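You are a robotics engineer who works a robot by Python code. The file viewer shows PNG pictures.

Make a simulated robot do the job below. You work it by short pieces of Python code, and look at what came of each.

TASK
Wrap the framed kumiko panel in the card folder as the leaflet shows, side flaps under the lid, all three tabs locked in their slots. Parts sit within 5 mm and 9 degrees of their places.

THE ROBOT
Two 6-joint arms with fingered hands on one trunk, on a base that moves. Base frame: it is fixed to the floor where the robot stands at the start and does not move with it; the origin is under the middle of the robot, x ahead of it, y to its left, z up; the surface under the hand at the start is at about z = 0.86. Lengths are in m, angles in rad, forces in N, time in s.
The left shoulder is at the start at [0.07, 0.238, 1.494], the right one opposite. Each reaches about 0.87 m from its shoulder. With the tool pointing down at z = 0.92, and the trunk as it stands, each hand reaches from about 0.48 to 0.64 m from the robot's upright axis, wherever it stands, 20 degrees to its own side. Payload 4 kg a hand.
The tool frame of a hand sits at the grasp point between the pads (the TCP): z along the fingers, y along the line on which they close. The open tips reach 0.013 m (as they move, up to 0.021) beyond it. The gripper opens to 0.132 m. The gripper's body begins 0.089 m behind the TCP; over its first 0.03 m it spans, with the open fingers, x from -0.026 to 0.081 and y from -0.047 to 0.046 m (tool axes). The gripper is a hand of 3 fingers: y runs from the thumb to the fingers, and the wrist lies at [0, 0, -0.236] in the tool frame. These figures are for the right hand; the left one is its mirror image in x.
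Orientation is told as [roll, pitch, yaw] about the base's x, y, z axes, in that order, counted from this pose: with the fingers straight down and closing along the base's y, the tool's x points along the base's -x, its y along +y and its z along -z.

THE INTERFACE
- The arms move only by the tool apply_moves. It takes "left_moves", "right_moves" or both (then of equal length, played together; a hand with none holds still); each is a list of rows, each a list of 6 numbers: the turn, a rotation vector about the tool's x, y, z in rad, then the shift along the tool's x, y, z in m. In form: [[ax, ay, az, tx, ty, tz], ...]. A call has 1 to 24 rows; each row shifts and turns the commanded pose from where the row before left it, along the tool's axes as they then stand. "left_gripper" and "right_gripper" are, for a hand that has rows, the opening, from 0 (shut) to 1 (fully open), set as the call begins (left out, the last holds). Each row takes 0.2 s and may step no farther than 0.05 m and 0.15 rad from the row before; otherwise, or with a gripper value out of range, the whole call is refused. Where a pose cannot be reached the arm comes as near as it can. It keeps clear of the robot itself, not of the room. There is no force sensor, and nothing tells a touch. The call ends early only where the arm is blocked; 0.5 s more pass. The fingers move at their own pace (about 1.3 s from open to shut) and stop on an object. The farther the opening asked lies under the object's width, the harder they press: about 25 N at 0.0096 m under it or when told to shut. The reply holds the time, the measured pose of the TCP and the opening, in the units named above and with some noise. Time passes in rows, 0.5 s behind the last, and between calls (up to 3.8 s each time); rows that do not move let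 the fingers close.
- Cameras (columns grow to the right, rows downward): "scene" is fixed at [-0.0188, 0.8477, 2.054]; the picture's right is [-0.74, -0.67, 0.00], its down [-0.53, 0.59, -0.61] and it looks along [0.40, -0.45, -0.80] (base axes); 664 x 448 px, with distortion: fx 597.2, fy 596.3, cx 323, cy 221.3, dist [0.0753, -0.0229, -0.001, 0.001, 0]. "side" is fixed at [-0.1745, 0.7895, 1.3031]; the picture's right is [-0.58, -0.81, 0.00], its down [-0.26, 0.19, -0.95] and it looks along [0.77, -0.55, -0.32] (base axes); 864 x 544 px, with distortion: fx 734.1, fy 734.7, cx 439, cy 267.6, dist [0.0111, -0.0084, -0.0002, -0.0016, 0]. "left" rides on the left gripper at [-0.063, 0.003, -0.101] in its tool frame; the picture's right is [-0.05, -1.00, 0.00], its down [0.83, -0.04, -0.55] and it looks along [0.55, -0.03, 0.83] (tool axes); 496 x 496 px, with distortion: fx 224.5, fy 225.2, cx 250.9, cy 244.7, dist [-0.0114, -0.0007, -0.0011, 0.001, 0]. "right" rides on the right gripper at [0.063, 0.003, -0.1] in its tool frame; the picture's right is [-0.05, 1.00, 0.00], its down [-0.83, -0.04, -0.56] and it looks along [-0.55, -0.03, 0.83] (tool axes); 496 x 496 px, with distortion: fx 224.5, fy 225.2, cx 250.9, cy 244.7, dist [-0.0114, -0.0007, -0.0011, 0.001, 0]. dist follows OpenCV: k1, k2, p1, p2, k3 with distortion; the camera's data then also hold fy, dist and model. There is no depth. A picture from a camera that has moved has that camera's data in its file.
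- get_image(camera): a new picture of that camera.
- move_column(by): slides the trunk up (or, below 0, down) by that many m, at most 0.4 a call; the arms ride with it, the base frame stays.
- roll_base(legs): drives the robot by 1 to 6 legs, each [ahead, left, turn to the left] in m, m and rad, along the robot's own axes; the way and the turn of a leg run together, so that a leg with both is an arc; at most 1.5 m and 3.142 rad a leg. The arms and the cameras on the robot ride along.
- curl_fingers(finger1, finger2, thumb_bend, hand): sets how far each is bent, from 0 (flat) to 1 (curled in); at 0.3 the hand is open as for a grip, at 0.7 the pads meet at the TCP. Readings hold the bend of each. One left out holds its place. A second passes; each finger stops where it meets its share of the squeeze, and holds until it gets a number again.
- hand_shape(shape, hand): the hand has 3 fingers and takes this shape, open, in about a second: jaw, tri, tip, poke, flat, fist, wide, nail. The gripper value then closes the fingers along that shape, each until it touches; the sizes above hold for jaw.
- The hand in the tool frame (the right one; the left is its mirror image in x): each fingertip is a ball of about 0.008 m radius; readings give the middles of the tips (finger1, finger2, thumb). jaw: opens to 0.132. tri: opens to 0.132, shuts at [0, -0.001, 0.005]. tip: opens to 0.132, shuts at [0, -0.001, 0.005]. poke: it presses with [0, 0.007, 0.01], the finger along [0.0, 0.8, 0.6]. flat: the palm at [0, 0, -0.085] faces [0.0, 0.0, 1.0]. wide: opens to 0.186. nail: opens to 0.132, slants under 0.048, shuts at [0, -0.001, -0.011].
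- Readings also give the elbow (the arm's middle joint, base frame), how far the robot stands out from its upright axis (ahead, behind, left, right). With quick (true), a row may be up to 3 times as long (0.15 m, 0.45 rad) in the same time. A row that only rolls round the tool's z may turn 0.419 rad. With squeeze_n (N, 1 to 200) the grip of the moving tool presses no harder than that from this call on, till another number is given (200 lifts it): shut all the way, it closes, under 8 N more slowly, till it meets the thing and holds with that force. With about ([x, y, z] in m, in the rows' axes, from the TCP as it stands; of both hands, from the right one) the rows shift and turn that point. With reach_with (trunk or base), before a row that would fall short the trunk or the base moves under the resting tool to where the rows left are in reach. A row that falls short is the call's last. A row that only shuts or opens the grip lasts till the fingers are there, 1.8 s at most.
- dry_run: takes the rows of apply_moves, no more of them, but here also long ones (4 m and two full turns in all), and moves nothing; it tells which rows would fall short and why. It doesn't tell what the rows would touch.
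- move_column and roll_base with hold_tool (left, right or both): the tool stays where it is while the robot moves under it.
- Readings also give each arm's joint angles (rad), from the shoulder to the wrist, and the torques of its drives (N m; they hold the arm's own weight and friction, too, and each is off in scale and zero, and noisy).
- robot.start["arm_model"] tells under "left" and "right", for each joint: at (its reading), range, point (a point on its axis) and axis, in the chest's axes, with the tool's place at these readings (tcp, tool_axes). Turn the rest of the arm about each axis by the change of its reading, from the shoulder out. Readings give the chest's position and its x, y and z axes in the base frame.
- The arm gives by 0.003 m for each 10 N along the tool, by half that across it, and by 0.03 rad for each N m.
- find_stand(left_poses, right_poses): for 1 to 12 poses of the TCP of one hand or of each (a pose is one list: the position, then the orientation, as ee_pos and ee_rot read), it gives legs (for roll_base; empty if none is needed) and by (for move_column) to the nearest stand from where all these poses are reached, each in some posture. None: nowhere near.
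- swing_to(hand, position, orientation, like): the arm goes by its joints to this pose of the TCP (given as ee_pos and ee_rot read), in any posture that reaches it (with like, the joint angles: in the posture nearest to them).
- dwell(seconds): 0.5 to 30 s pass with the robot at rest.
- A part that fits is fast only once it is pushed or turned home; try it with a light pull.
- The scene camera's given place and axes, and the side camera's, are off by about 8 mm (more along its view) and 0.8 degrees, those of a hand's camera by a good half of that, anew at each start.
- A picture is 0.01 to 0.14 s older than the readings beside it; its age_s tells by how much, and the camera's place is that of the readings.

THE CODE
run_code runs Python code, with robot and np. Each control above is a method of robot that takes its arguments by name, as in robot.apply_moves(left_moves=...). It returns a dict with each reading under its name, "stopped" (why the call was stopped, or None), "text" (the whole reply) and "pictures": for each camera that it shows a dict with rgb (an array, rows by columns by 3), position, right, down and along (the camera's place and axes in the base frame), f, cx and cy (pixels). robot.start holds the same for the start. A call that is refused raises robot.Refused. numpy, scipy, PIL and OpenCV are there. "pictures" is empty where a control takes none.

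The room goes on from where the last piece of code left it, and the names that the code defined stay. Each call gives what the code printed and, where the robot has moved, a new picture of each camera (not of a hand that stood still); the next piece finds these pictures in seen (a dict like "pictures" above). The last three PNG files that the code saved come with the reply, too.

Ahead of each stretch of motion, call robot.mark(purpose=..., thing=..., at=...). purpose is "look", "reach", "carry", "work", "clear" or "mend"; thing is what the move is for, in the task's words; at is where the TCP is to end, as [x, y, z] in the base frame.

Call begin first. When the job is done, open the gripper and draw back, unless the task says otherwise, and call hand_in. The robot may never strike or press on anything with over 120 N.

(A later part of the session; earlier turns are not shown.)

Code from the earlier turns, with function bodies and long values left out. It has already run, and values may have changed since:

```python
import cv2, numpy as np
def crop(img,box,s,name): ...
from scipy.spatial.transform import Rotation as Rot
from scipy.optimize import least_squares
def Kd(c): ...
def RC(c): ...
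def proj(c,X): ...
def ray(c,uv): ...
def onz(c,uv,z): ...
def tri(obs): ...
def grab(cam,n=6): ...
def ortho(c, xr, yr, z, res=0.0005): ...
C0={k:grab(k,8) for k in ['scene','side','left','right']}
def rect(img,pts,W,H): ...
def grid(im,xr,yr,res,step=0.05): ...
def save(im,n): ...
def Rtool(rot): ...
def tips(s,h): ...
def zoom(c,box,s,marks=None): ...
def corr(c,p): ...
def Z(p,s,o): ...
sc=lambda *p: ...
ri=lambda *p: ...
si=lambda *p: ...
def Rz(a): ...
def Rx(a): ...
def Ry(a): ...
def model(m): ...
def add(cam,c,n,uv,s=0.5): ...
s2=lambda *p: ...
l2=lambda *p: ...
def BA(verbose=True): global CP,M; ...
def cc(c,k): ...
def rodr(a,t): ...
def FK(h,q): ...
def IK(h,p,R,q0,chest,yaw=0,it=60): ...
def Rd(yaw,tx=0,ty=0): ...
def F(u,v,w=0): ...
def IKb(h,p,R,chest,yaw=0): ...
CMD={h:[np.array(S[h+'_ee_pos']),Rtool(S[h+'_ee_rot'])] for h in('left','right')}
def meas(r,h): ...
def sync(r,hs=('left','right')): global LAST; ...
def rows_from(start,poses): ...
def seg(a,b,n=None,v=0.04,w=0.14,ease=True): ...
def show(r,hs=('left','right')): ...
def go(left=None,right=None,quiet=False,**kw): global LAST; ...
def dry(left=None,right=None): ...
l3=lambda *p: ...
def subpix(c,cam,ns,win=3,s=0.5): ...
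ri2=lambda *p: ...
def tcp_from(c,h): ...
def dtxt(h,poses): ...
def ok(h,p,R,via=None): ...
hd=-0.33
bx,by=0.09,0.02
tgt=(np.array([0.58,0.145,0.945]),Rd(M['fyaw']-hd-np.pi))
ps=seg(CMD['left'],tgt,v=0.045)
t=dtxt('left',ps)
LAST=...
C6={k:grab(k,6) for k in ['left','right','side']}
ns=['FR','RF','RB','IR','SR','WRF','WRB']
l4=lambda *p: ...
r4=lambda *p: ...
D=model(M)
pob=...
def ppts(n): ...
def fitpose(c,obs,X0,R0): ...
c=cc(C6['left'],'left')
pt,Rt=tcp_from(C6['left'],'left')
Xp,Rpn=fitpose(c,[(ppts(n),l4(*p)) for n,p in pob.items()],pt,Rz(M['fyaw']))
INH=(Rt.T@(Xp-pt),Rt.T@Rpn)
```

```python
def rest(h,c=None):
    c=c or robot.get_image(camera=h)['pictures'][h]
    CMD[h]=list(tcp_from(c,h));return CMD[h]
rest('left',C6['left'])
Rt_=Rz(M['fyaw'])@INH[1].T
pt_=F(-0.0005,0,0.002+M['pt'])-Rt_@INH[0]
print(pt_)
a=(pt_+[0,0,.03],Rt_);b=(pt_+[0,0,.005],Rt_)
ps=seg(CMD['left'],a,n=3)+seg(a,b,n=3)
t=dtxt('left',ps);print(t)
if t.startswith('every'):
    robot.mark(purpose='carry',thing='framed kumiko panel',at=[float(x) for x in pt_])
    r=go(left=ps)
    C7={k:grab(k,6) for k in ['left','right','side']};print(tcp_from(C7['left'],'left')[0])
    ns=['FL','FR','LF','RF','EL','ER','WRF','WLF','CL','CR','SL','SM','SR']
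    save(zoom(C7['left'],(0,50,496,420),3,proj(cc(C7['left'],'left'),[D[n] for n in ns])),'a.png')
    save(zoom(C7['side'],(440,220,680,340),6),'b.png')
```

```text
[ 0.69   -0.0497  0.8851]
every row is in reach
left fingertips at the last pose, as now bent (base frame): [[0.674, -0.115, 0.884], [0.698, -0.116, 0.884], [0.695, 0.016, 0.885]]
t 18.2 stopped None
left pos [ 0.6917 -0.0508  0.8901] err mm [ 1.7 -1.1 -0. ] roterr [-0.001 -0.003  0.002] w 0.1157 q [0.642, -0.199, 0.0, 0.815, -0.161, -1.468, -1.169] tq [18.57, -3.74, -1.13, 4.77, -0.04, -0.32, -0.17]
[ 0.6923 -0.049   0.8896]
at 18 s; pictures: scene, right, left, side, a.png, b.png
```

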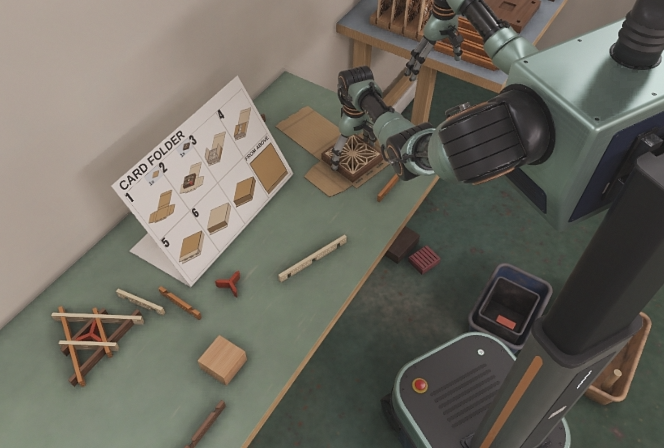

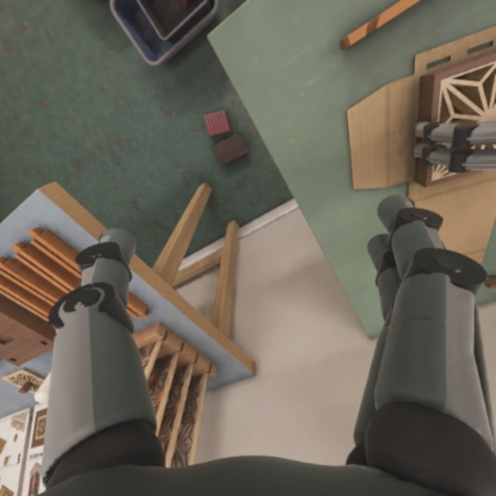

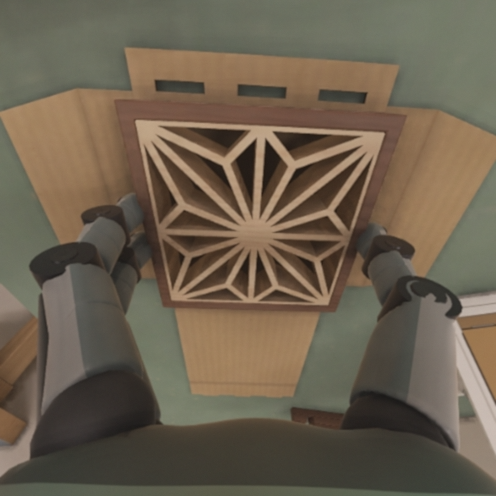

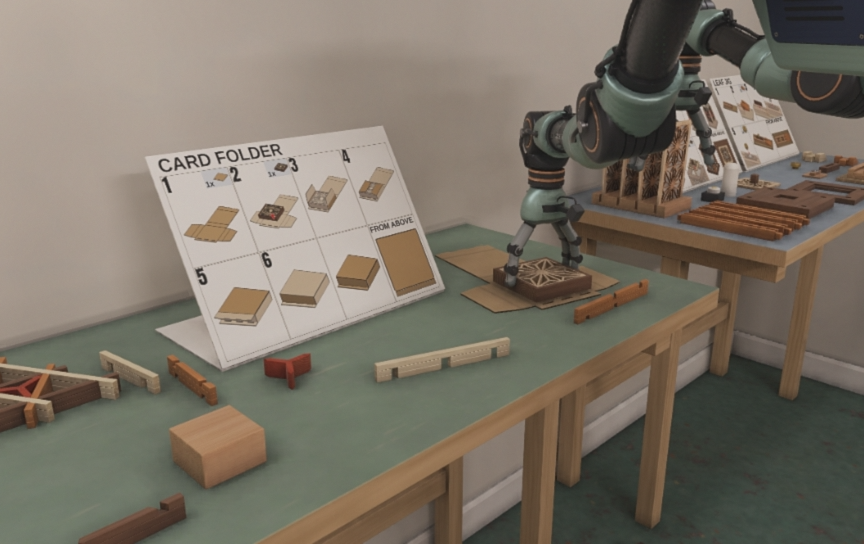

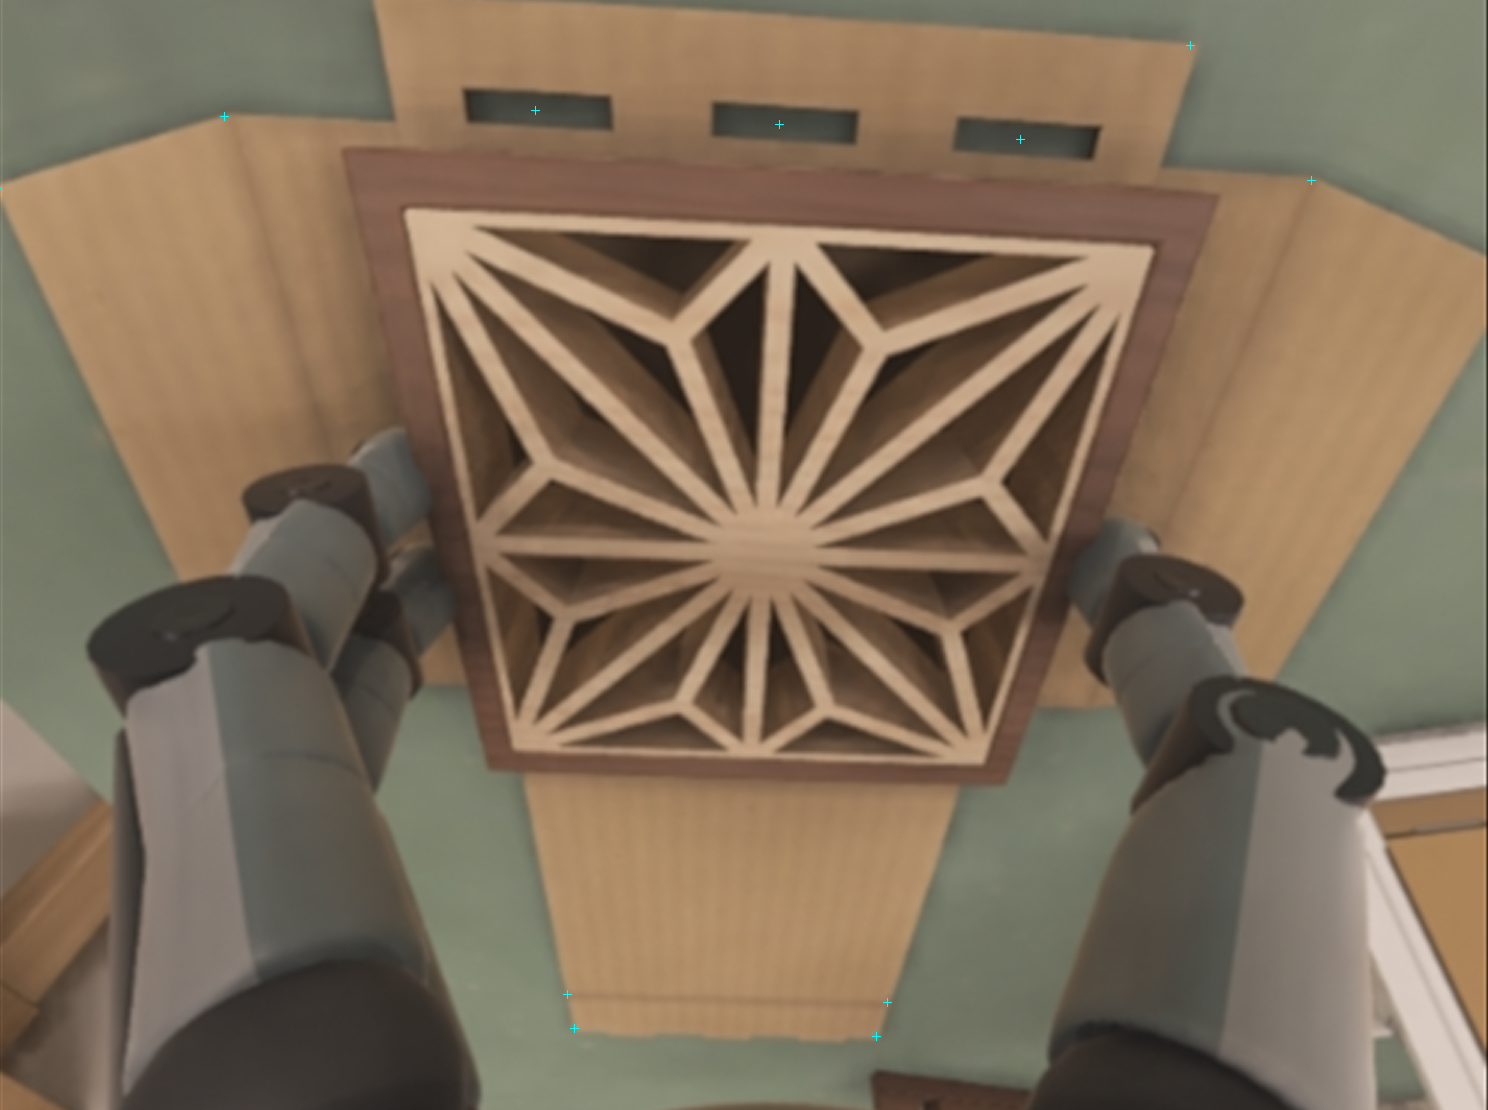

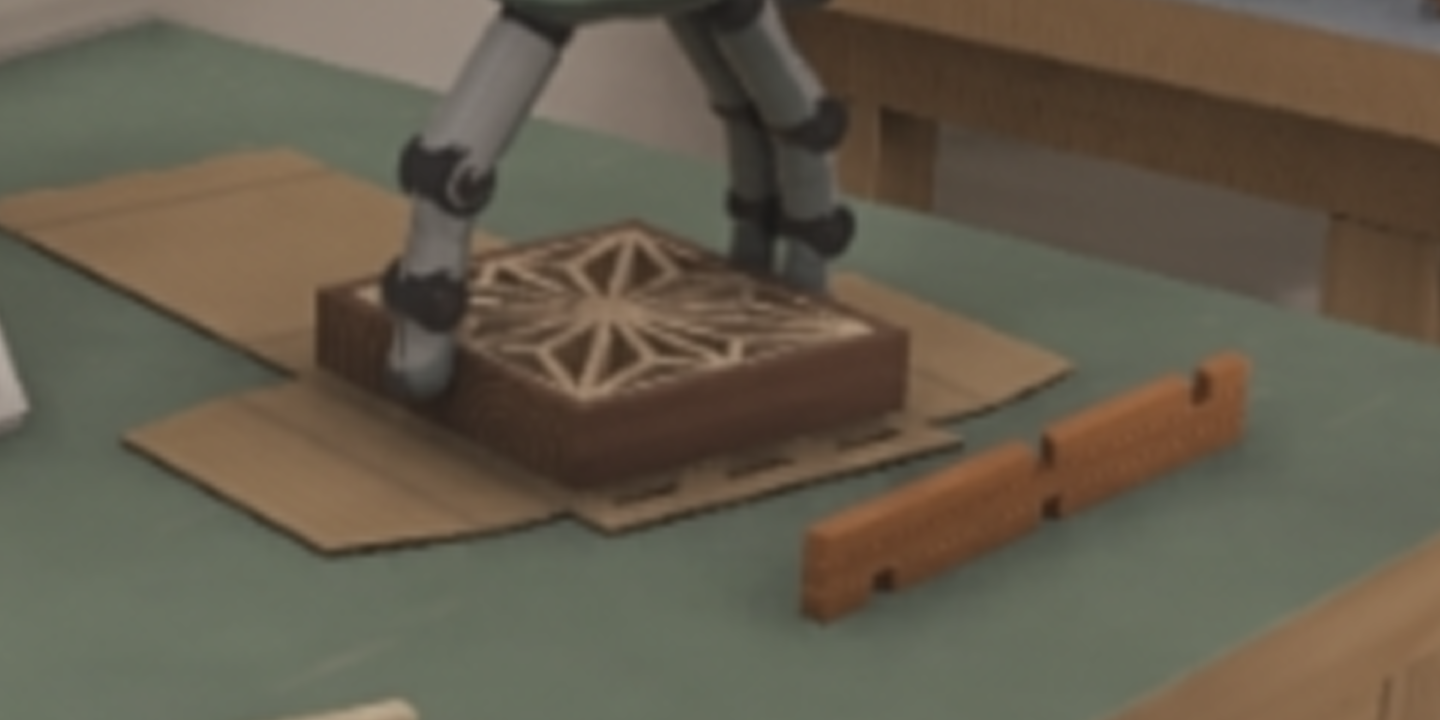

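```python
l5=lambda *p:Z(p,3,(0,50))
fo=dict(FL=(1197,46),RF=(-1,187),WRF=(226,114),WLF=(1315,179),SR=(538,109),SM=(785,123),SL=(1027,138),ER=(575,1031),EL=(877,1039),CR=(568,997),CL=(887,1006))
for n,p in fo.items(): add('left',C7['left'],n,l5(*p),0.5)
BA(False);D=model(M);print({k:round(float(v),4) for k,v in M.items()},CP)
c=cc(C7['left'],'left');F0=F(0,0,0);RF=Rz(M['fyaw'])
Xf,Rf=fitpose(c,[(RF.T@(D[n]-F0),l5(*p)) for n,p in fo.items()],F0,RF)
pob=dict(ofr=(343,147),ofl=(1219,196),obl=(1005,785),obr=(489,769),ifr=(405,209),ifl=(1154,246),ibl=(984,764),ibr=(513,749))
Xp,Rpn=fitpose(c,[(ppts(n),l5(*p)) for n,p in pob.items()],F(0,0,.03),RF)
print('folder',Xf,Rot.from_matrix(Rf).as_euler('xyz'))
print('panel in folder frame',Rf.T@(Xp-Xf),Rot.from_matrix(Rf.T@Rpn).as_euler('xyz'))
sl=onz(c,[l5(712,102),l5(860,111),l5(856,145),l5(713,136)],Xf[2]+.002);print((sl-Xf)@Rf)
```

```text
{'fx': 0.6893, 'fy': -0.0487, 'fyaw': -0.0668, 'zt': 0.8616, 'hw': 0.0632, 'hb': 0.0617, 'lip': 0.0771, 'sw': 0.0279, 'sf': 0.0439, 'tap': 0.0487, 'bw': 0.0324, 'lid': 0.1267, 'ff': 0.0284, 'slx': 0.0636, 'sly': 0.04, 'px': 0.5022, 'py': 0.585, 'pyaw': 0.2126, 'pz': 0.9239, 'ph': 0.0596, 'pi': 0.0529, 'pt': 0.0225, 'tx1': 0.5125, 'ty1': -0.2964, 'tx2': 1.0972, 'ty2': -0.1992} {'scene': array([-0.0109,  0.0084,  0.0083,  0.0052, -0.0017,  0.0056]), 'side': array([ 0.0005,  0.0024,  0.0009,  0.0023, -0.0001,  0.0043]), 'left': array([-0.0141,  0.0006, -0.0039, -0.0018,  0.003 , -0.0047]), 'right': array([-0.0004,  0.0037, -0.0058,  0.0018, -0.0013, -0.0011])}
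res [-0.4 -0.1 -0.2 -0.1  0.3  0.   0.5  0.3  0.1 -0.1 -0.1  0.  -0.2  0.2 -0.2  0.1  0.2 -0.  -0.2 -0.1  0.5 -0.2]
res [ 0.1  0.4 -0.  -0.2 -0.1  0.   0.   0.1 -0.1 -0.5  0.1  0.1 -0.3  0.1  0.4  0.2]
folder [ 0.6893 -0.0487  0.8617] [ 0.002  -0.0017 -0.067 ]
panel in folder frame [0.002  0.0002 0.0284] [-0.0016 -0.0016  0.0045]
[[-0.0658 -0.0119  0.0021]
 [-0.0659  0.0121  0.0021]
 [-0.0612  0.012   0.0021]
 [-0.0613 -0.0116  0.0021]]
at 18 s; pictures: none, as the robot has not moved
```

```python
p,R=CMD['left'];d=RF@np.array([-0.0024,-0.0002,0])
R2=Rz(-0.003)@R
r=go(left=[(p+d+[0,0,-.0008],R2),(p+d+[0,0,-.0028],R2),(p+d+[0,0,-.0047],R2)])
C8={k:grab(k,6) for k in ['left','side']};print(tcp_from(C8['left'],'left')[0])
def track(c0,c1,uvs,w=9):
    g0=cv2.cvtColor(c0['rgb'],cv2.COLOR_RGB2GRAY);g1=cv2.cvtColor(c1['rgb'],cv2.COLOR_RGB2GRAY)
    o,st,e=cv2.calcOpticalFlowPyrLK(g0,g1,np.float32(uvs).reshape(-1,1,2),None,winSize=(2*w+1,2*w+1),maxLevel=1)
    return o.reshape(-1,2)
ns=['FL','WRF','WLF','SR','SM','SL','ER','EL'];uv=track(C7['left'],C8['left'],[l5(*fo[n]) for n in ns],7)
c=cc(C8['left'],'left')
Xf,Rf=fitpose(c,[(RF.T@(D[n]-F0),u) for n,u in zip(ns,uv)],F0,RF)
uv2=track(C7['left'],C8['left'],[l5(*p) for p in pob.values()],4)
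Xp,Rpn=fitpose(c,[(ppts(n),u) for n,u in zip(pob,uv2)],F(0,0,.03),RF)
print('folder',Xf,Rot.from_matrix(Rf).as_euler('xyz'))
print('panel in folder frame',Rf.T@(Xp-Xf),Rot.from_matrix(Rf.T@Rpn).as_euler('xyz'))
save(zoom(C8['left'],(0,30,496,420),3,np.vstack([uv,uv2])),'a.png')
save(zoom(C8['side'],(440,220,680,340),6),'b.png')
```

```text
t 19.1 stopped None
left pos [ 0.6887 -0.0514  0.8858] err mm [ 1.1 -1.6  0.4] roterr [-0.002 -0.004 -0.004] w 0.115 q [0.637, -0.202, 0.0, 0.812, -0.166, -1.457, -1.176] tq [16.35, -3.93, -0.96, 3.84, -0.01, -0.22, -0.17]
[ 0.6879 -0.0508  0.8849]
res [  40.    -6.9  -68.6    2.4   44.5    8.1  166.8   12.2  -34.4    0.8 -150.3  -16.4   -4.6    0.2   -4.     0.5]
res [ 5.   6.9  1.3 -1.4 -1.5 -1.7 -2.6  0.5 -3.6 -4.4  2.  -0.9 -1.3 -0.8 -2.2  0.9]
folder [ 0.6882 -0.0547  0.8865] [ 0.0048  0.1008 -0.0672]
panel in folder frame [-0.0028  0.0041  0.0004] [-0.0217 -0.0935 -0.0131]
at 19 s; pictures: scene, left, side, a.png, b.png
```

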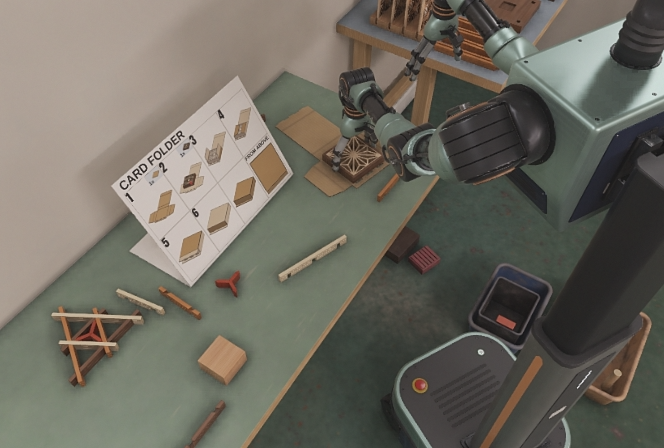

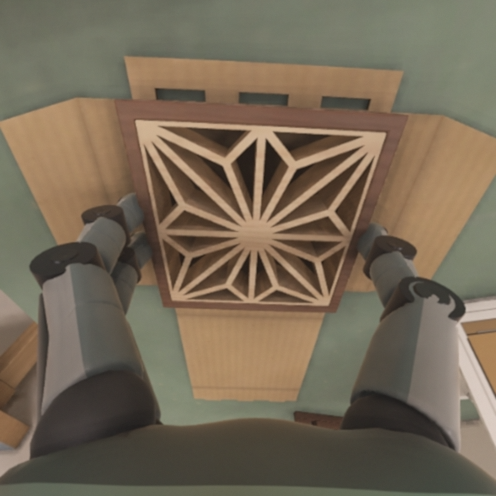

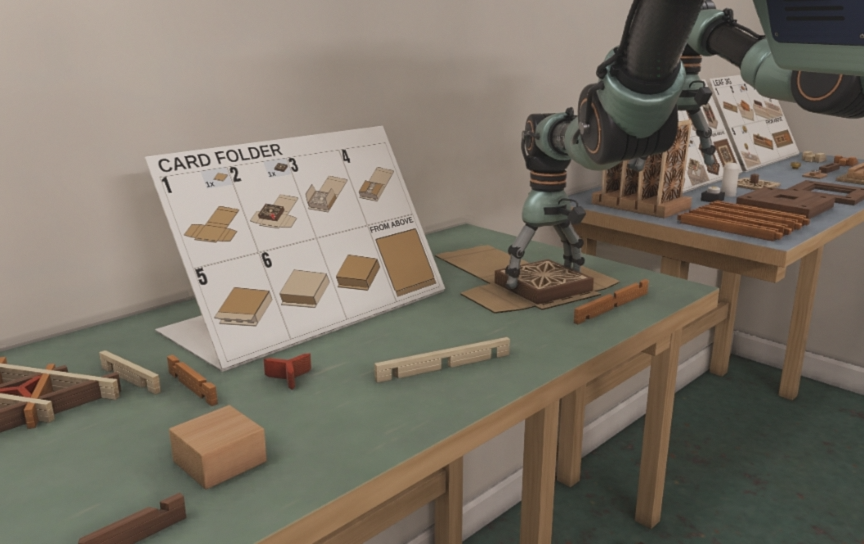

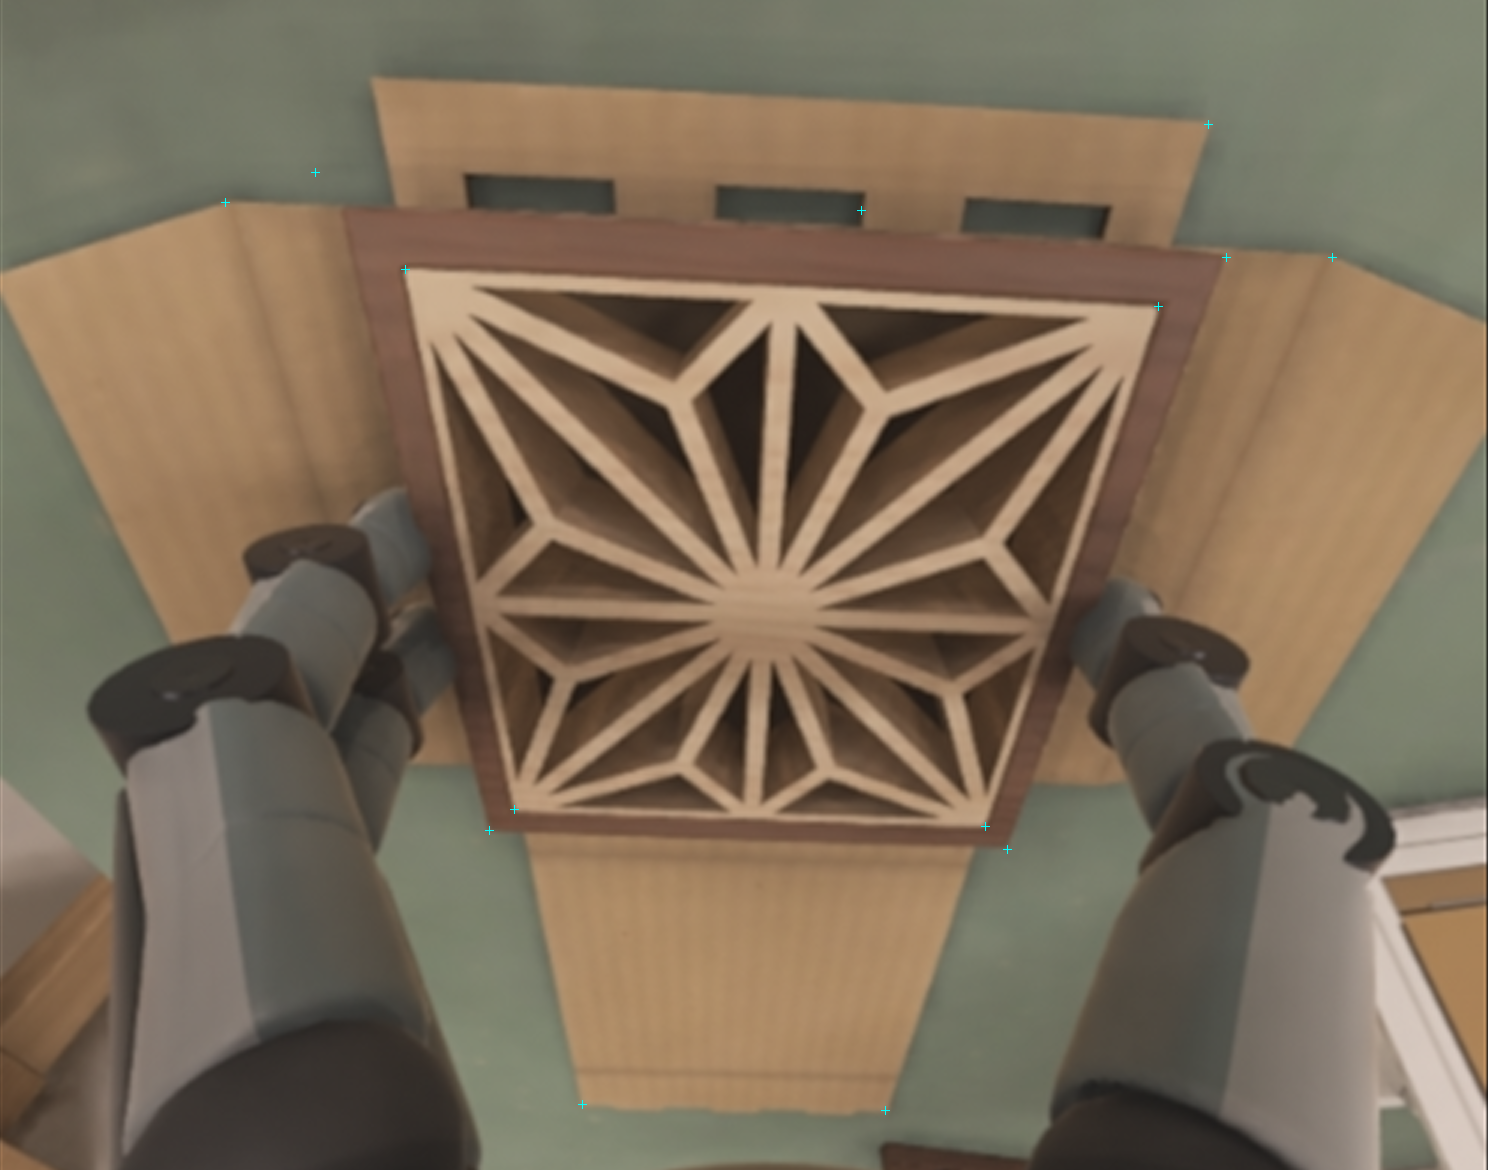

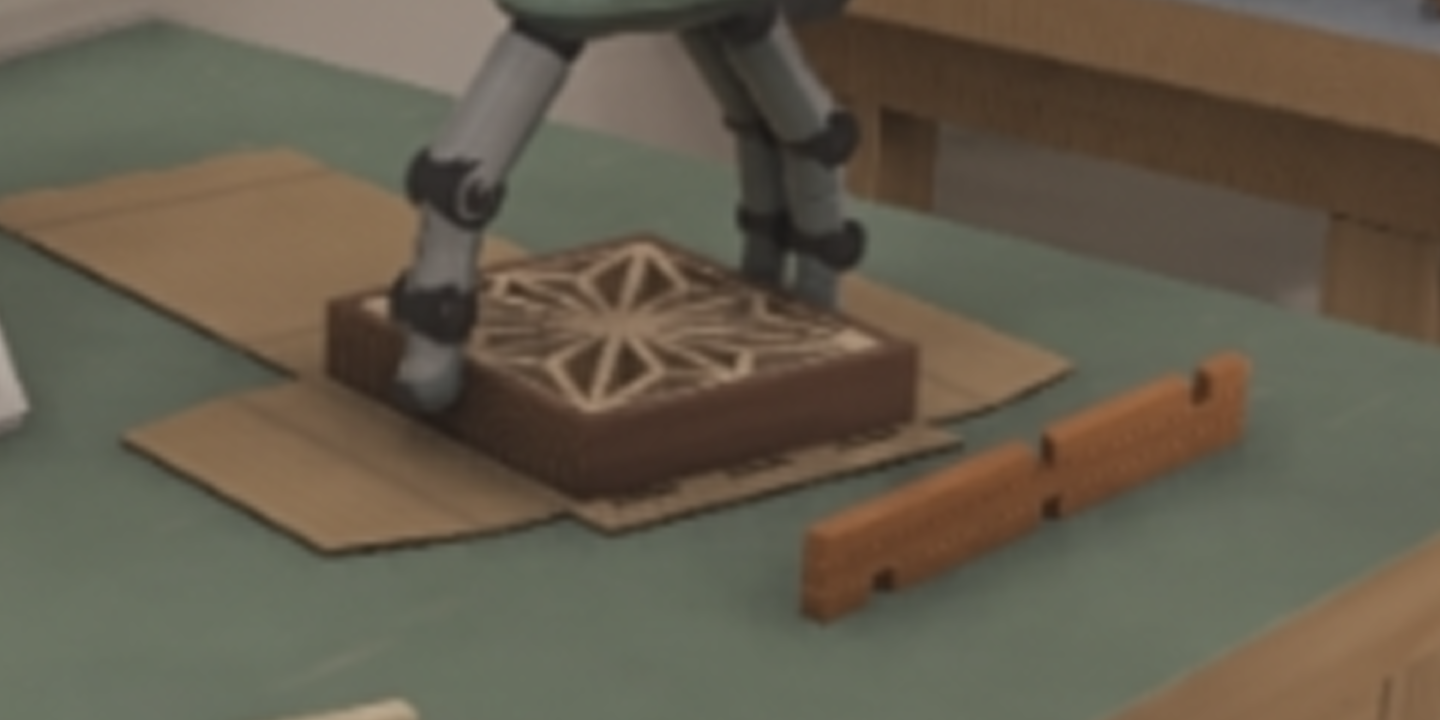

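```python
l6=lambda *p:Z(p,3,(0,30))
fo=dict(FR=(372,77),FL=(1210,123),WRF=(227,201),WLF=(1333,256),RF=(-3,274),ER=(583,1106),EL=(886,1111),CR=(577,1071),CL=(896,1078))
Xf,Rf=fitpose(c,[(RF.T@(D[n]-F0),l6(*p)) for n,p in fo.items()],F0,RF)
pob=dict(ofr=(343,208),ofl=(1224,256),obl=(1008,847),obr=(490,829),ifr=(405,269),ifl=(1158,306),ibl=(986,826),ibr=(514,809))
Xp,Rpn=fitpose(c,[(ppts(n),l6(*p)) for n,p in pob.items()],F(0,0,.03),RF)
print('folder',Xf,Rot.from_matrix(Rf).as_euler('xyz'))
print('panel in folder frame',Rf.T@(Xp-Xf),Rot.from_matrix(Rf.T@Rpn).as_euler('xyz'))
```

```text
res [ 0.5 -0.  -0.  -0.2 -0.3 -0.1 -0.1  0.1 -0.   0.4 -0.3 -0.5  0.2  0.1 -0.7 -0.   0.5  0.1]
res [ 0.1  0.2 -0.  -0.3 -0.4  0.1  0.1  0.1 -0.1 -0.4  0.1  0.1 -0.3  0.1  0.4  0.2]
folder [ 0.6879 -0.0491  0.8609] [ 0.0028 -0.0008 -0.0669]
panel in folder frame [-0.001  -0.0012  0.025 ] [ 0.0043 -0.0008 -0.0022]
at 19 s; pictures: none, as the robot has not moved
```

```python
p,R=CMD['left']
robot.mark(purpose='clear',thing='framed kumiko panel',at=[0.685,-0.04,0.94])
ps=[(p,R),(p,R),(p+[0,0,.006],R),(p+[0,0,.022],R),(p+[-.001,.004,.042],R),(p+[-.002,.010,.055],R)]
r=go(left=ps,left_gripper=1.0)
robot.mark(purpose='reach',thing='side flaps of the card folder',at=[0.68,-0.2,0.88])
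r=robot.hand_shape(shape='poke',hand='right');LAST=r;print(r['text'])
C9={k:grab(k,6) for k in ['left','right','side','scene']}
T9=tips(r,'right')
save(zoom(C9['right'],(0,100,496,496),3,proj(cc(C9['right'],'right'),T9)),'a.png')
save(np.hstack([zoom(C9['side'],(660,70,760,190),7,proj(cc(C9['side'],'side'),T9)),zoom(C9['scene'],(390,0,490,120),7,proj(cc(C9['scene'],'scene'),T9))]),'b.png')
```

```text
t 21.6 stopped None
left pos [ 0.685  -0.0396  0.9397] err mm [-0.6  0.2 -0.7] roterr [-0.002 -0.004 -0.004] w 0.1316 q [0.578, -0.209, 0.0, 1.08, -0.176, -1.667, -1.216] tq [18.44, -3.72, -1.11, 4.22, -0.03, -0.09, -0.14]
time: 23.2
left_ee_pos: [0.6854, -0.0398, 0.9395]
left_ee_rot: [-0.001, -0.002, 3.068]
left_width: 0.1316
left_shape: jaw
left_bend: [0.3, 0.3, 0.3]
left_fingertips: [[-0.0118, 0.0737, 0.0046], [0.0122, 0.0737, 0.0046], [0.0004, -0.075, 0.0035]]
left_joint angles: [0.579, -0.209, 0.0, 1.079, -0.178, -1.667, -1.216]
left_joint torques: [17.77, -4.34, -1.02, 4.38, -0.05, -0.21, -0.15]
left_elbow: [0.3941, 0.0944, 1.1789]
right_ee_pos: [0.636, -0.3009, 1.063]
right_ee_rot: [-0.001, 0.002, -0.33]
right_width: 0.0001
right_shape: poke
right_bend: [0.73, 0.73, 1.0]
right_fingertips: [[0.0125, 0.0151, -0.0168], [-0.0123, 0.0151, -0.0171], [0.0003, 0.0262, -0.0131]]
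right_joint angles: [0.787, -0.225, 0.0, 1.114, -0.168, -1.908, -1.464]
right_joint torques: [13.75, -2.83, -0.8, 5.45, 0.34, -0.16, -0.19]
right_elbow: [0.3277, -0.2387, 1.2271]
trunk travel left (down, up): [-0.869, 0.071]
robot x, y, heading: [0.0878, 0.017, -0.328]
stands out: [0.663, 0.259, 0.303, 0.303]
chest position: [0.0925, 0.0184, 1.4238]
chest axes: [[0.9467, -0.3222, -0.0033], [0.3222, 0.9467, 0.0], [0.0032, -0.001, 1.0]]
at 23 s; pictures: scene, right, left, side, a.png, b.png
```

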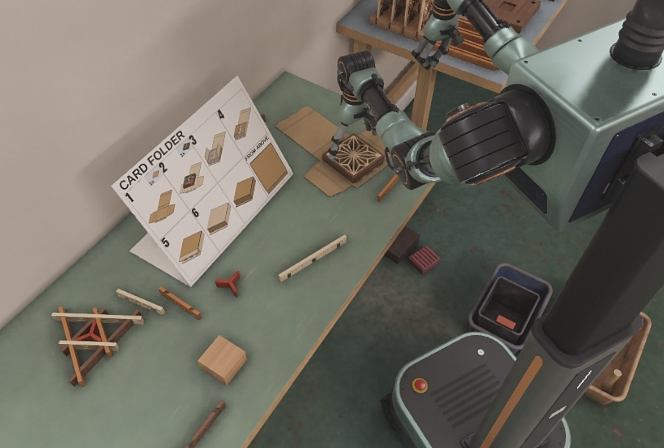

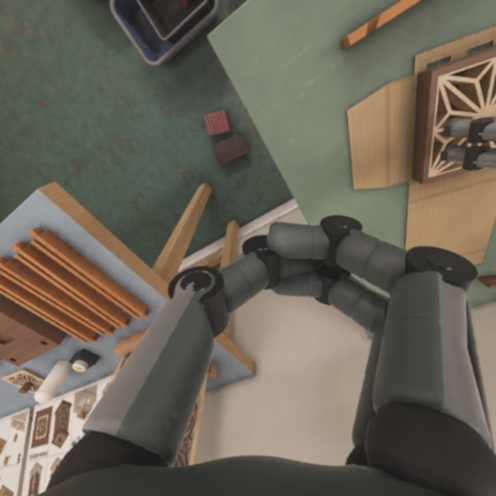

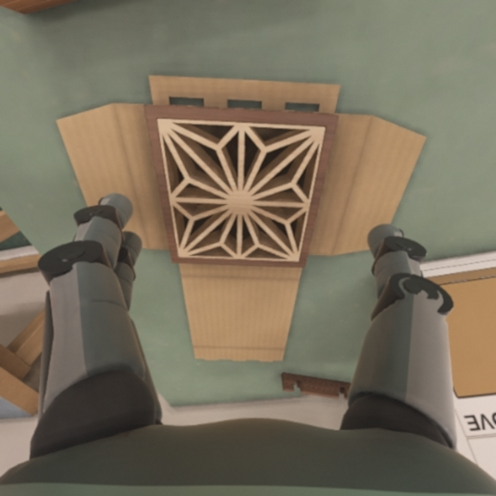

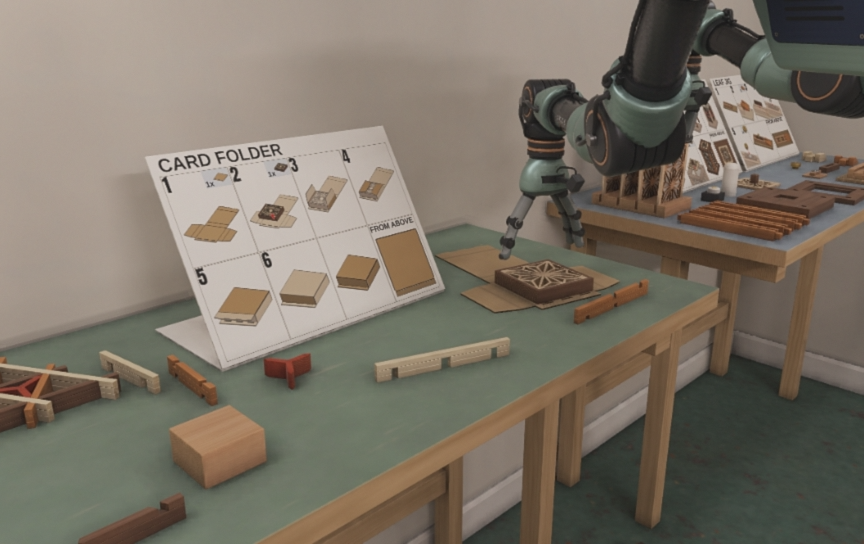

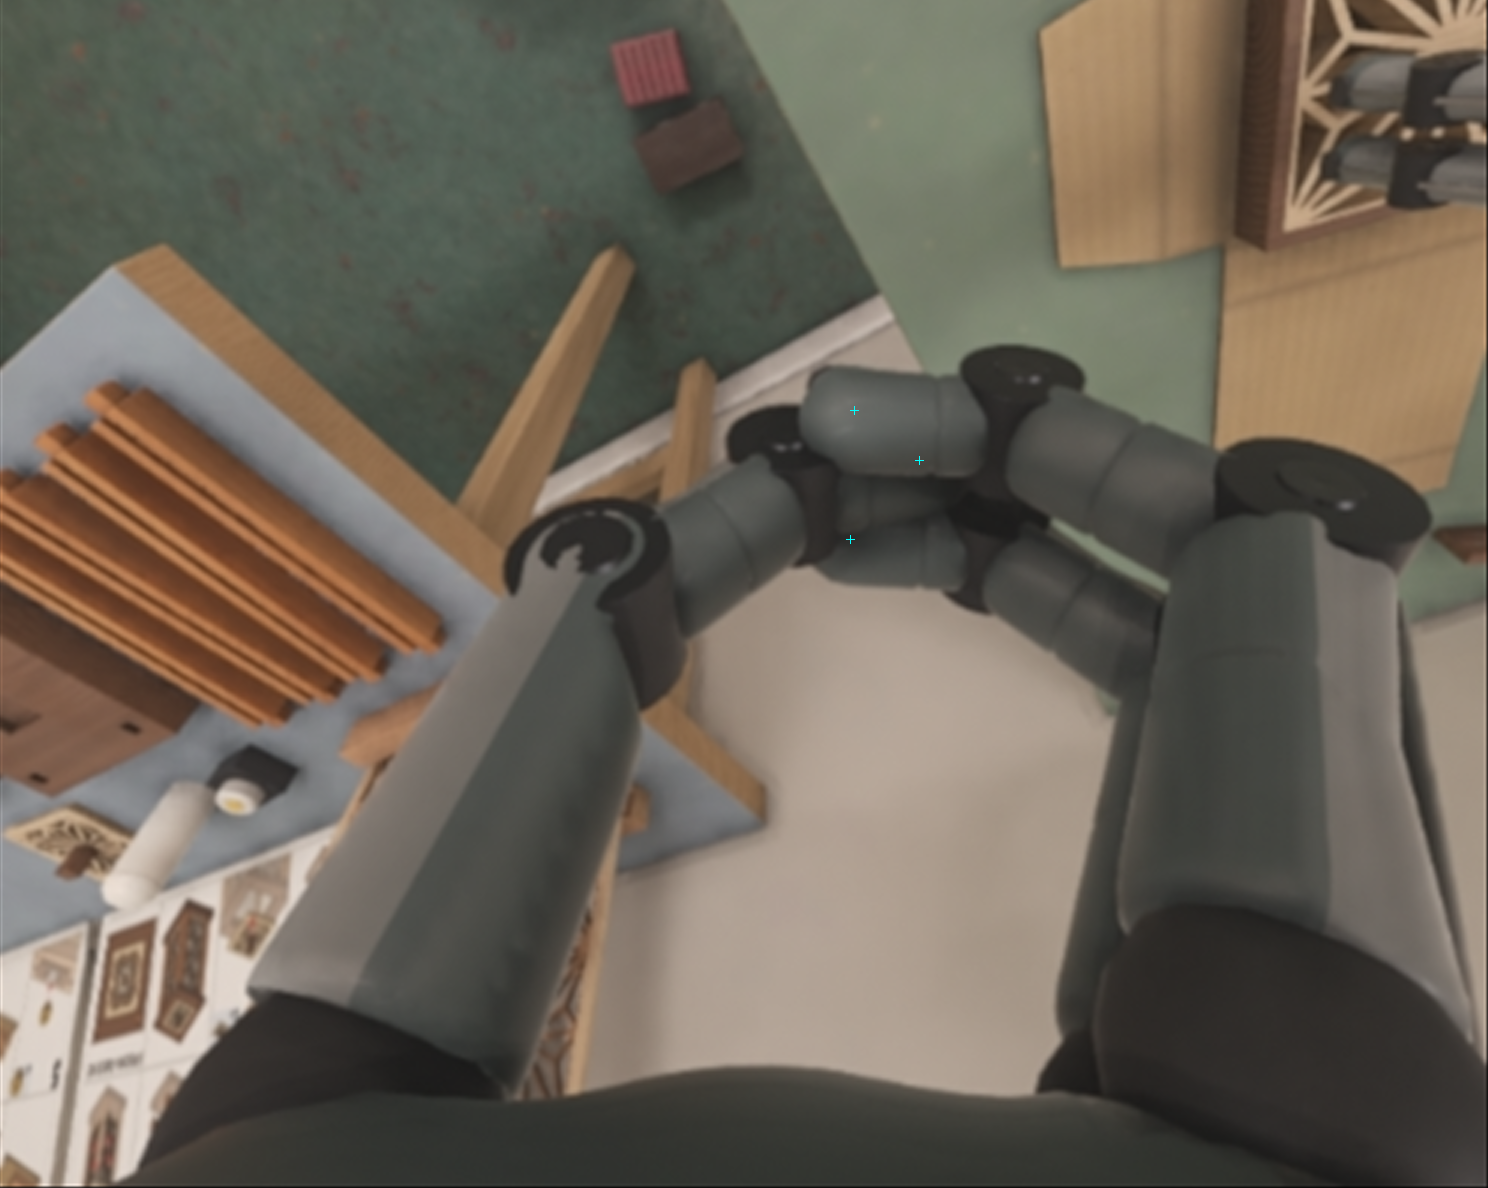

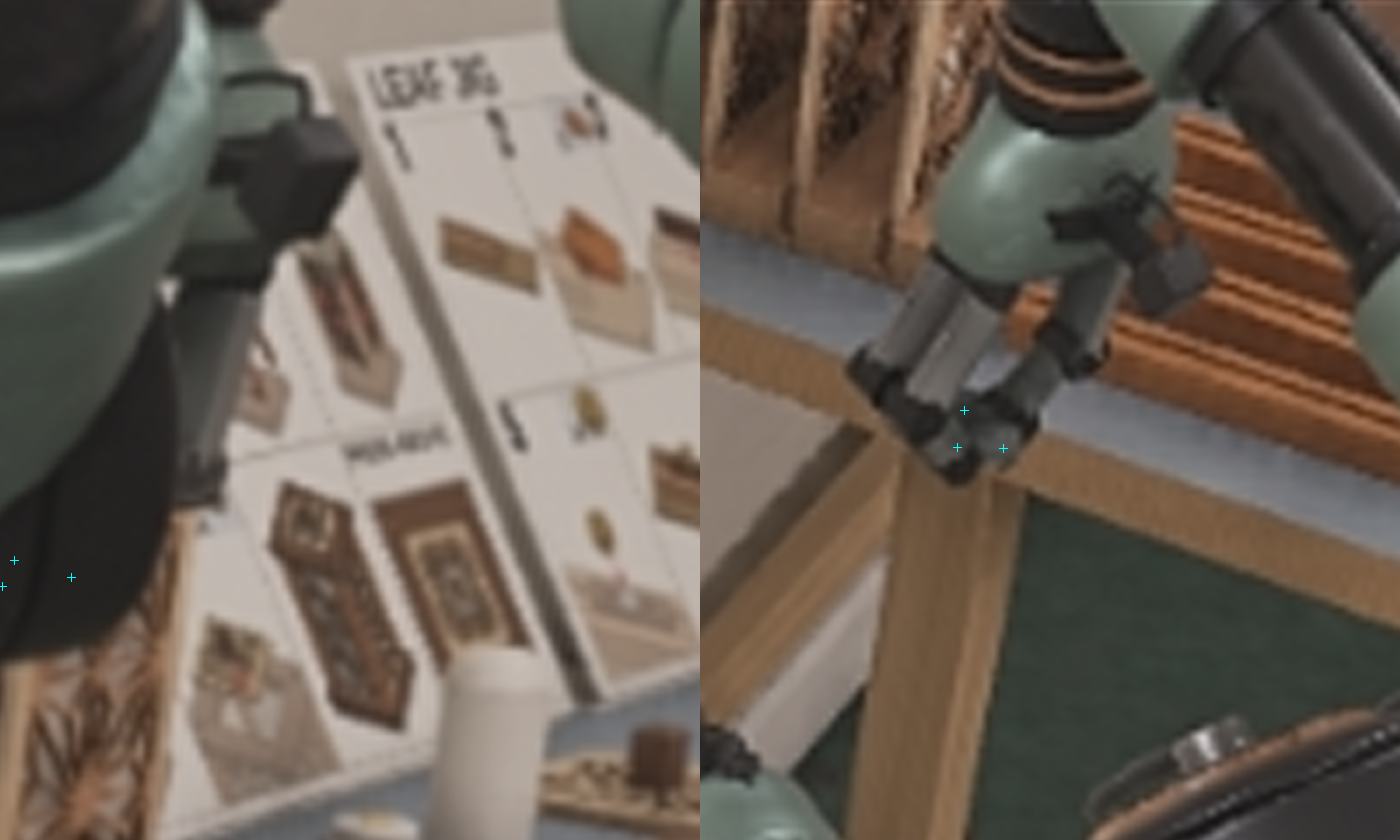

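```python
r=robot.hand_shape(shape='nail',hand='right');LAST=r
print({k:v for k,v in r.items() if k.startswith('right')})
BASE=np.array([0.0875,0.0185,-0.328])
def virt(pose,B):
    p,R=pose;Q=Rz(BASE[2]-B[2]);return (Q@(np.array(p)-[B[0],B[1],0])+[BASE[0],BASE[1],0],Q@R)
def Rh(h,tilt,pitch=0,yaw=0):
    # thumb outboard, wrist leaning outward by tilt; pitch>0: wrist farther from robot
    sg=1 if h=='left' else -1
    return Rz(M['fyaw']+yaw)@Ry(pitch)@Rx(-sg*tilt)@Rz(np.pi if h=='left' else 0)@np.diag([-1.,1,-1])
NT=np.array([0,-0.03,0.0])
def tipPose(h,u,v,w,tilt,pitch=0,yaw=0,nt=None):
    R=Rh(h,tilt,pitch,yaw);return (F(u,v,w)-R@(NT if nt is None else nt),R)
print(Rh('left',.3)[:,2],Rh('right',.3)[:,2])
rest('left');rest('right')
for d in [0.57,0.585,0.60]:
    B=np.r_[F(0,0)[:2]-d*np.array([np.cos(-.1),np.sin(-.1)]),-.1];print(B)
    for h,sg in(('left',1),('right',-1)):
        s=''
        for v,w,tl in[(.15,0,.2),(.135,0,.3),(.11,.05,.35),(.065,.07,.45),(.065,.07,.6),(.035,.03,.5),(.035,.03,.65),(.035,.03,.8)]:
            t=dtxt(h,[virt(tipPose(h,0,sg*.16,.06,.3),B),virt(tipPose(h,0,sg*v,w,tl),B)])
            s+=' ok ' if t.startswith('every') else (' bod' if 'body' in t else (' oth' if 'other' in t.split(';')[0] else ' -- '))
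        print(d,h,s)
print(t)
```

```text
{'right_ee_pos': [0.636, -0.301, 1.063], 'right_ee_rot': [-0.001, 0.002, -0.33], 'right_width': 0.1307, 'right_shape': 'nail', 'right_bend': [0.31, 0.31, 0.31], 'right_fingertips': [[0.0125, 0.0724, 0.0058], [-0.012, 0.0712, 0.0058], [-0.0004, -0.0702, 0.0059]], 'right_joint angles': [0.787, -0.225, 0.0, 1.114, -0.168, -1.908, -1.464], 'right_joint torques': [13.64, -2.9, -0.57, 5.73, 0.3, -0.17, -0.21], 'right_elbow': [0.3277, -0.2387, 1.2271]}
[-0.0197 -0.2949 -0.9553] [ 0.0197  0.2949 -0.9553]
[ 0.1221  0.0082 -0.1   ]
0.57 left  ok  ok  ok  ok  ok  ok  ok  ok 
0.57 right  ok  ok  ok  ok  ok  ok  ok  ok 
[ 0.1072  0.0097 -0.1   ]
0.585 left  ok  ok  ok  ok  ok  ok  ok  ok 
0.585 right  ok  ok  ok  ok  ok  ok  ok  ok 
[ 0.0923  0.0112 -0.1   ]
0.6 left  ok  ok  ok  ok  ok  ok  ok  ok 
0.6 right  ok  ok  ok  ok  ok  ok  ok  ok 
every row is in reach
right fingertips at the last pose, as now bent (base frame): [[0.654, -0.131, 0.962], [0.677, -0.138, 0.962], [0.637, -0.23, 0.86]]
at 24 s; pictures: scene, right, side
```

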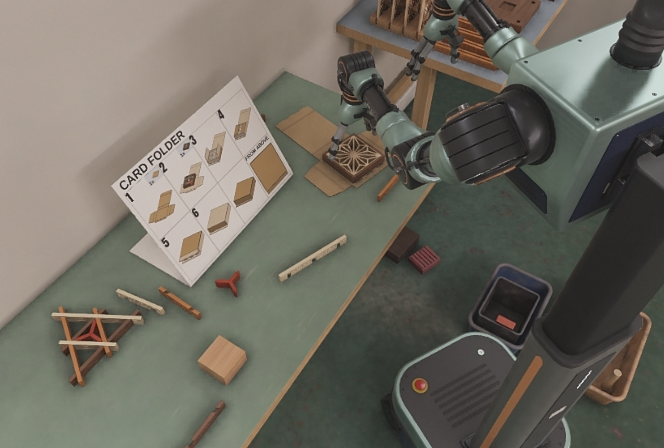

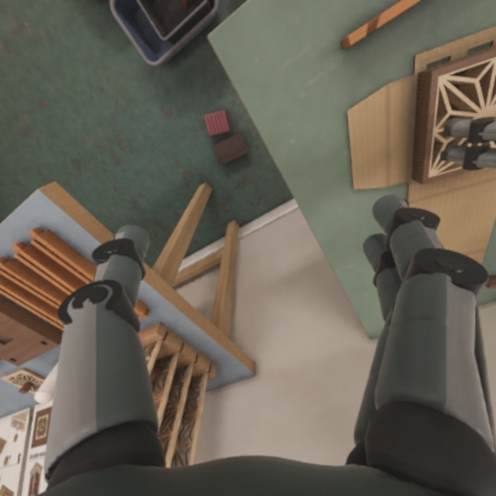

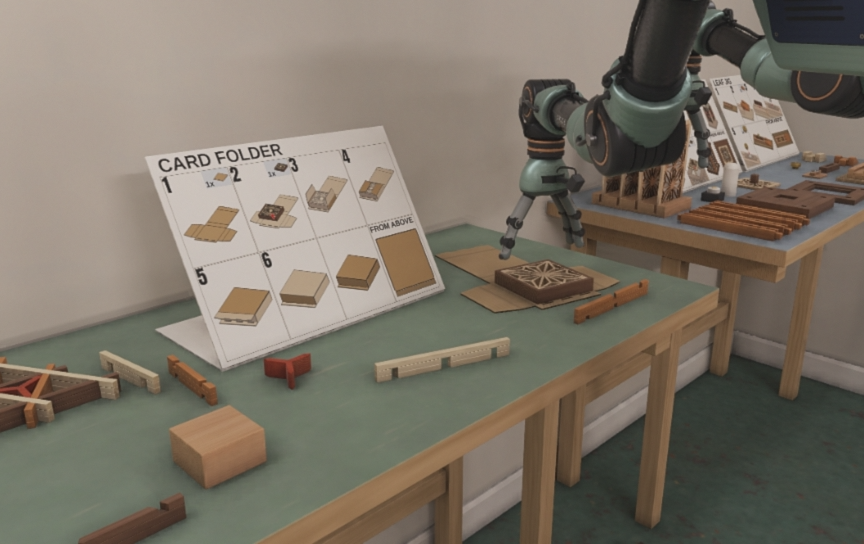

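```python
Ks,Kc=cc(C0['side'],'side'),cc(C0['scene'],'scene')
for a,b in[((445,289),(293.3,173.3)),((383,126),(237.5,75.7)),((221.5,371),(190.5,287))]: print(tri([(Ks,a),(Kc,b)]))
def roll_to(B,**kw):
    global BASE,LAST
    dh=B[2]-BASE[2];d=Rz(-BASE[2])@np.r_[np.array(B[:2])-BASE[:2],0]
    leg=Rz(-dh/2)@d/(np.sinc(dh/2/np.pi))
    r=robot.roll_base(legs=[[float(leg[0]),float(leg[1]),float(dh)]],**kw);LAST=r
    BASE=np.array(r['robot x, y, heading']);print(r['stopped'],BASE,r['left_ee_pos'],r['right_ee_pos']);return r
robot.mark(purpose='reach',thing='side flaps of the card folder',at=[float(x) for x in F(0,.125,.04)])
r=robot.hand_shape(shape='nail',hand='left')
r=roll_to([0.125,0.008,-0.10])
rest('left');rest('right')
pl=seg(CMD['left'],tipPose('left',0,.152,.03,.25),n=7);pr=seg(CMD['right'],tipPose('right',0,-.152,.03,.25),n=7)
t=robot.dry_run(left_moves=rows_from(CMD['left'],pl),right_moves=rows_from(CMD['right'],pr))['text'];print(t)
if t.startswith('every'):
    r=go(left=pl,right=pr,left_gripper=0.33,right_gripper=0.33)
    print(r['left_fingertips'],r['right_fingertips'],r['left_bend'])
    CA={k:grab(k,6) for k in ['left','right','side']};SA=r
    save(np.hstack([zoom(CA[h],(120,100,380,340),3,proj(cc(CA[h],h),tcp_from(CA[h],h)[0]+np.array(r[h+'_fingertips'])@tcp_from(CA[h],h)[1].T)) for h in('left','right')]),'a.png')
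    save(zoom(CA['side'],(420,190,680,340),6),'b.png')
```

```text
(array([0.7745, 0.0952, 0.8645]), [array([-0.,  0.]), array([ 0., -0.])])
(array([0.9204, 0.122 , 1.1249]), [array([-0.1,  0. ]), array([ 0.1, -0. ])])
(array([0.703 , 0.51  , 0.8614]), [array([ 0.3, -0.1]), array([-0.1,  0.1])])
None [ 0.1277  0.0121 -0.099 ] [0.7214, 0.0866, 0.9399] [0.7322, -0.18, 1.0606]
every row is in reach
left fingertips at the last pose, as now bent (base frame): [[0.68, 0.001, 0.913], [0.704, -0.001, 0.913], [0.702, 0.144, 0.877]]
right fingertips at the last pose, as now bent (base frame): [[0.672, -0.097, 0.915], [0.696, -0.099, 0.915], [0.674, -0.242, 0.879]]
t 29.4 stopped None
left pos [0.6971 0.0736 0.8993] err mm [-0.4 -0.3  0.3] roterr [ 0.001  0.003 -0.006] w 0.0412 q [0.473, -0.124, 0.0, 1.114, 0.138, -1.567, -1.487] tq [16.44, -3.49, -0.99, 4.36, 0.1, -0.21, -0.14]
right pos [ 0.6791 -0.1728  0.9019] err mm [-2.  -1.4  2.9] roterr [ 0.001  0.003 -0.005] w 0.0404 q [0.511, -0.108, 0.0, 1.063, 0.155, -1.573, -1.546] tq [11.86, -2.67, -0.82, 6.0, 0.56, -0.1, -0.19]
[[-0.0115, 0.0279, -0.0112], [0.0122, 0.0282, -0.0104], [0.0002, -0.0298, -0.0112]] [[0.0113, 0.0284, -0.0112], [-0.0112, 0.028, -0.0106], [-0.0002, -0.031, -0.011]] [0.62, 0.62, 0.43]
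at 29 s; pictures: scene, right, left, side, a.png, b.png
```

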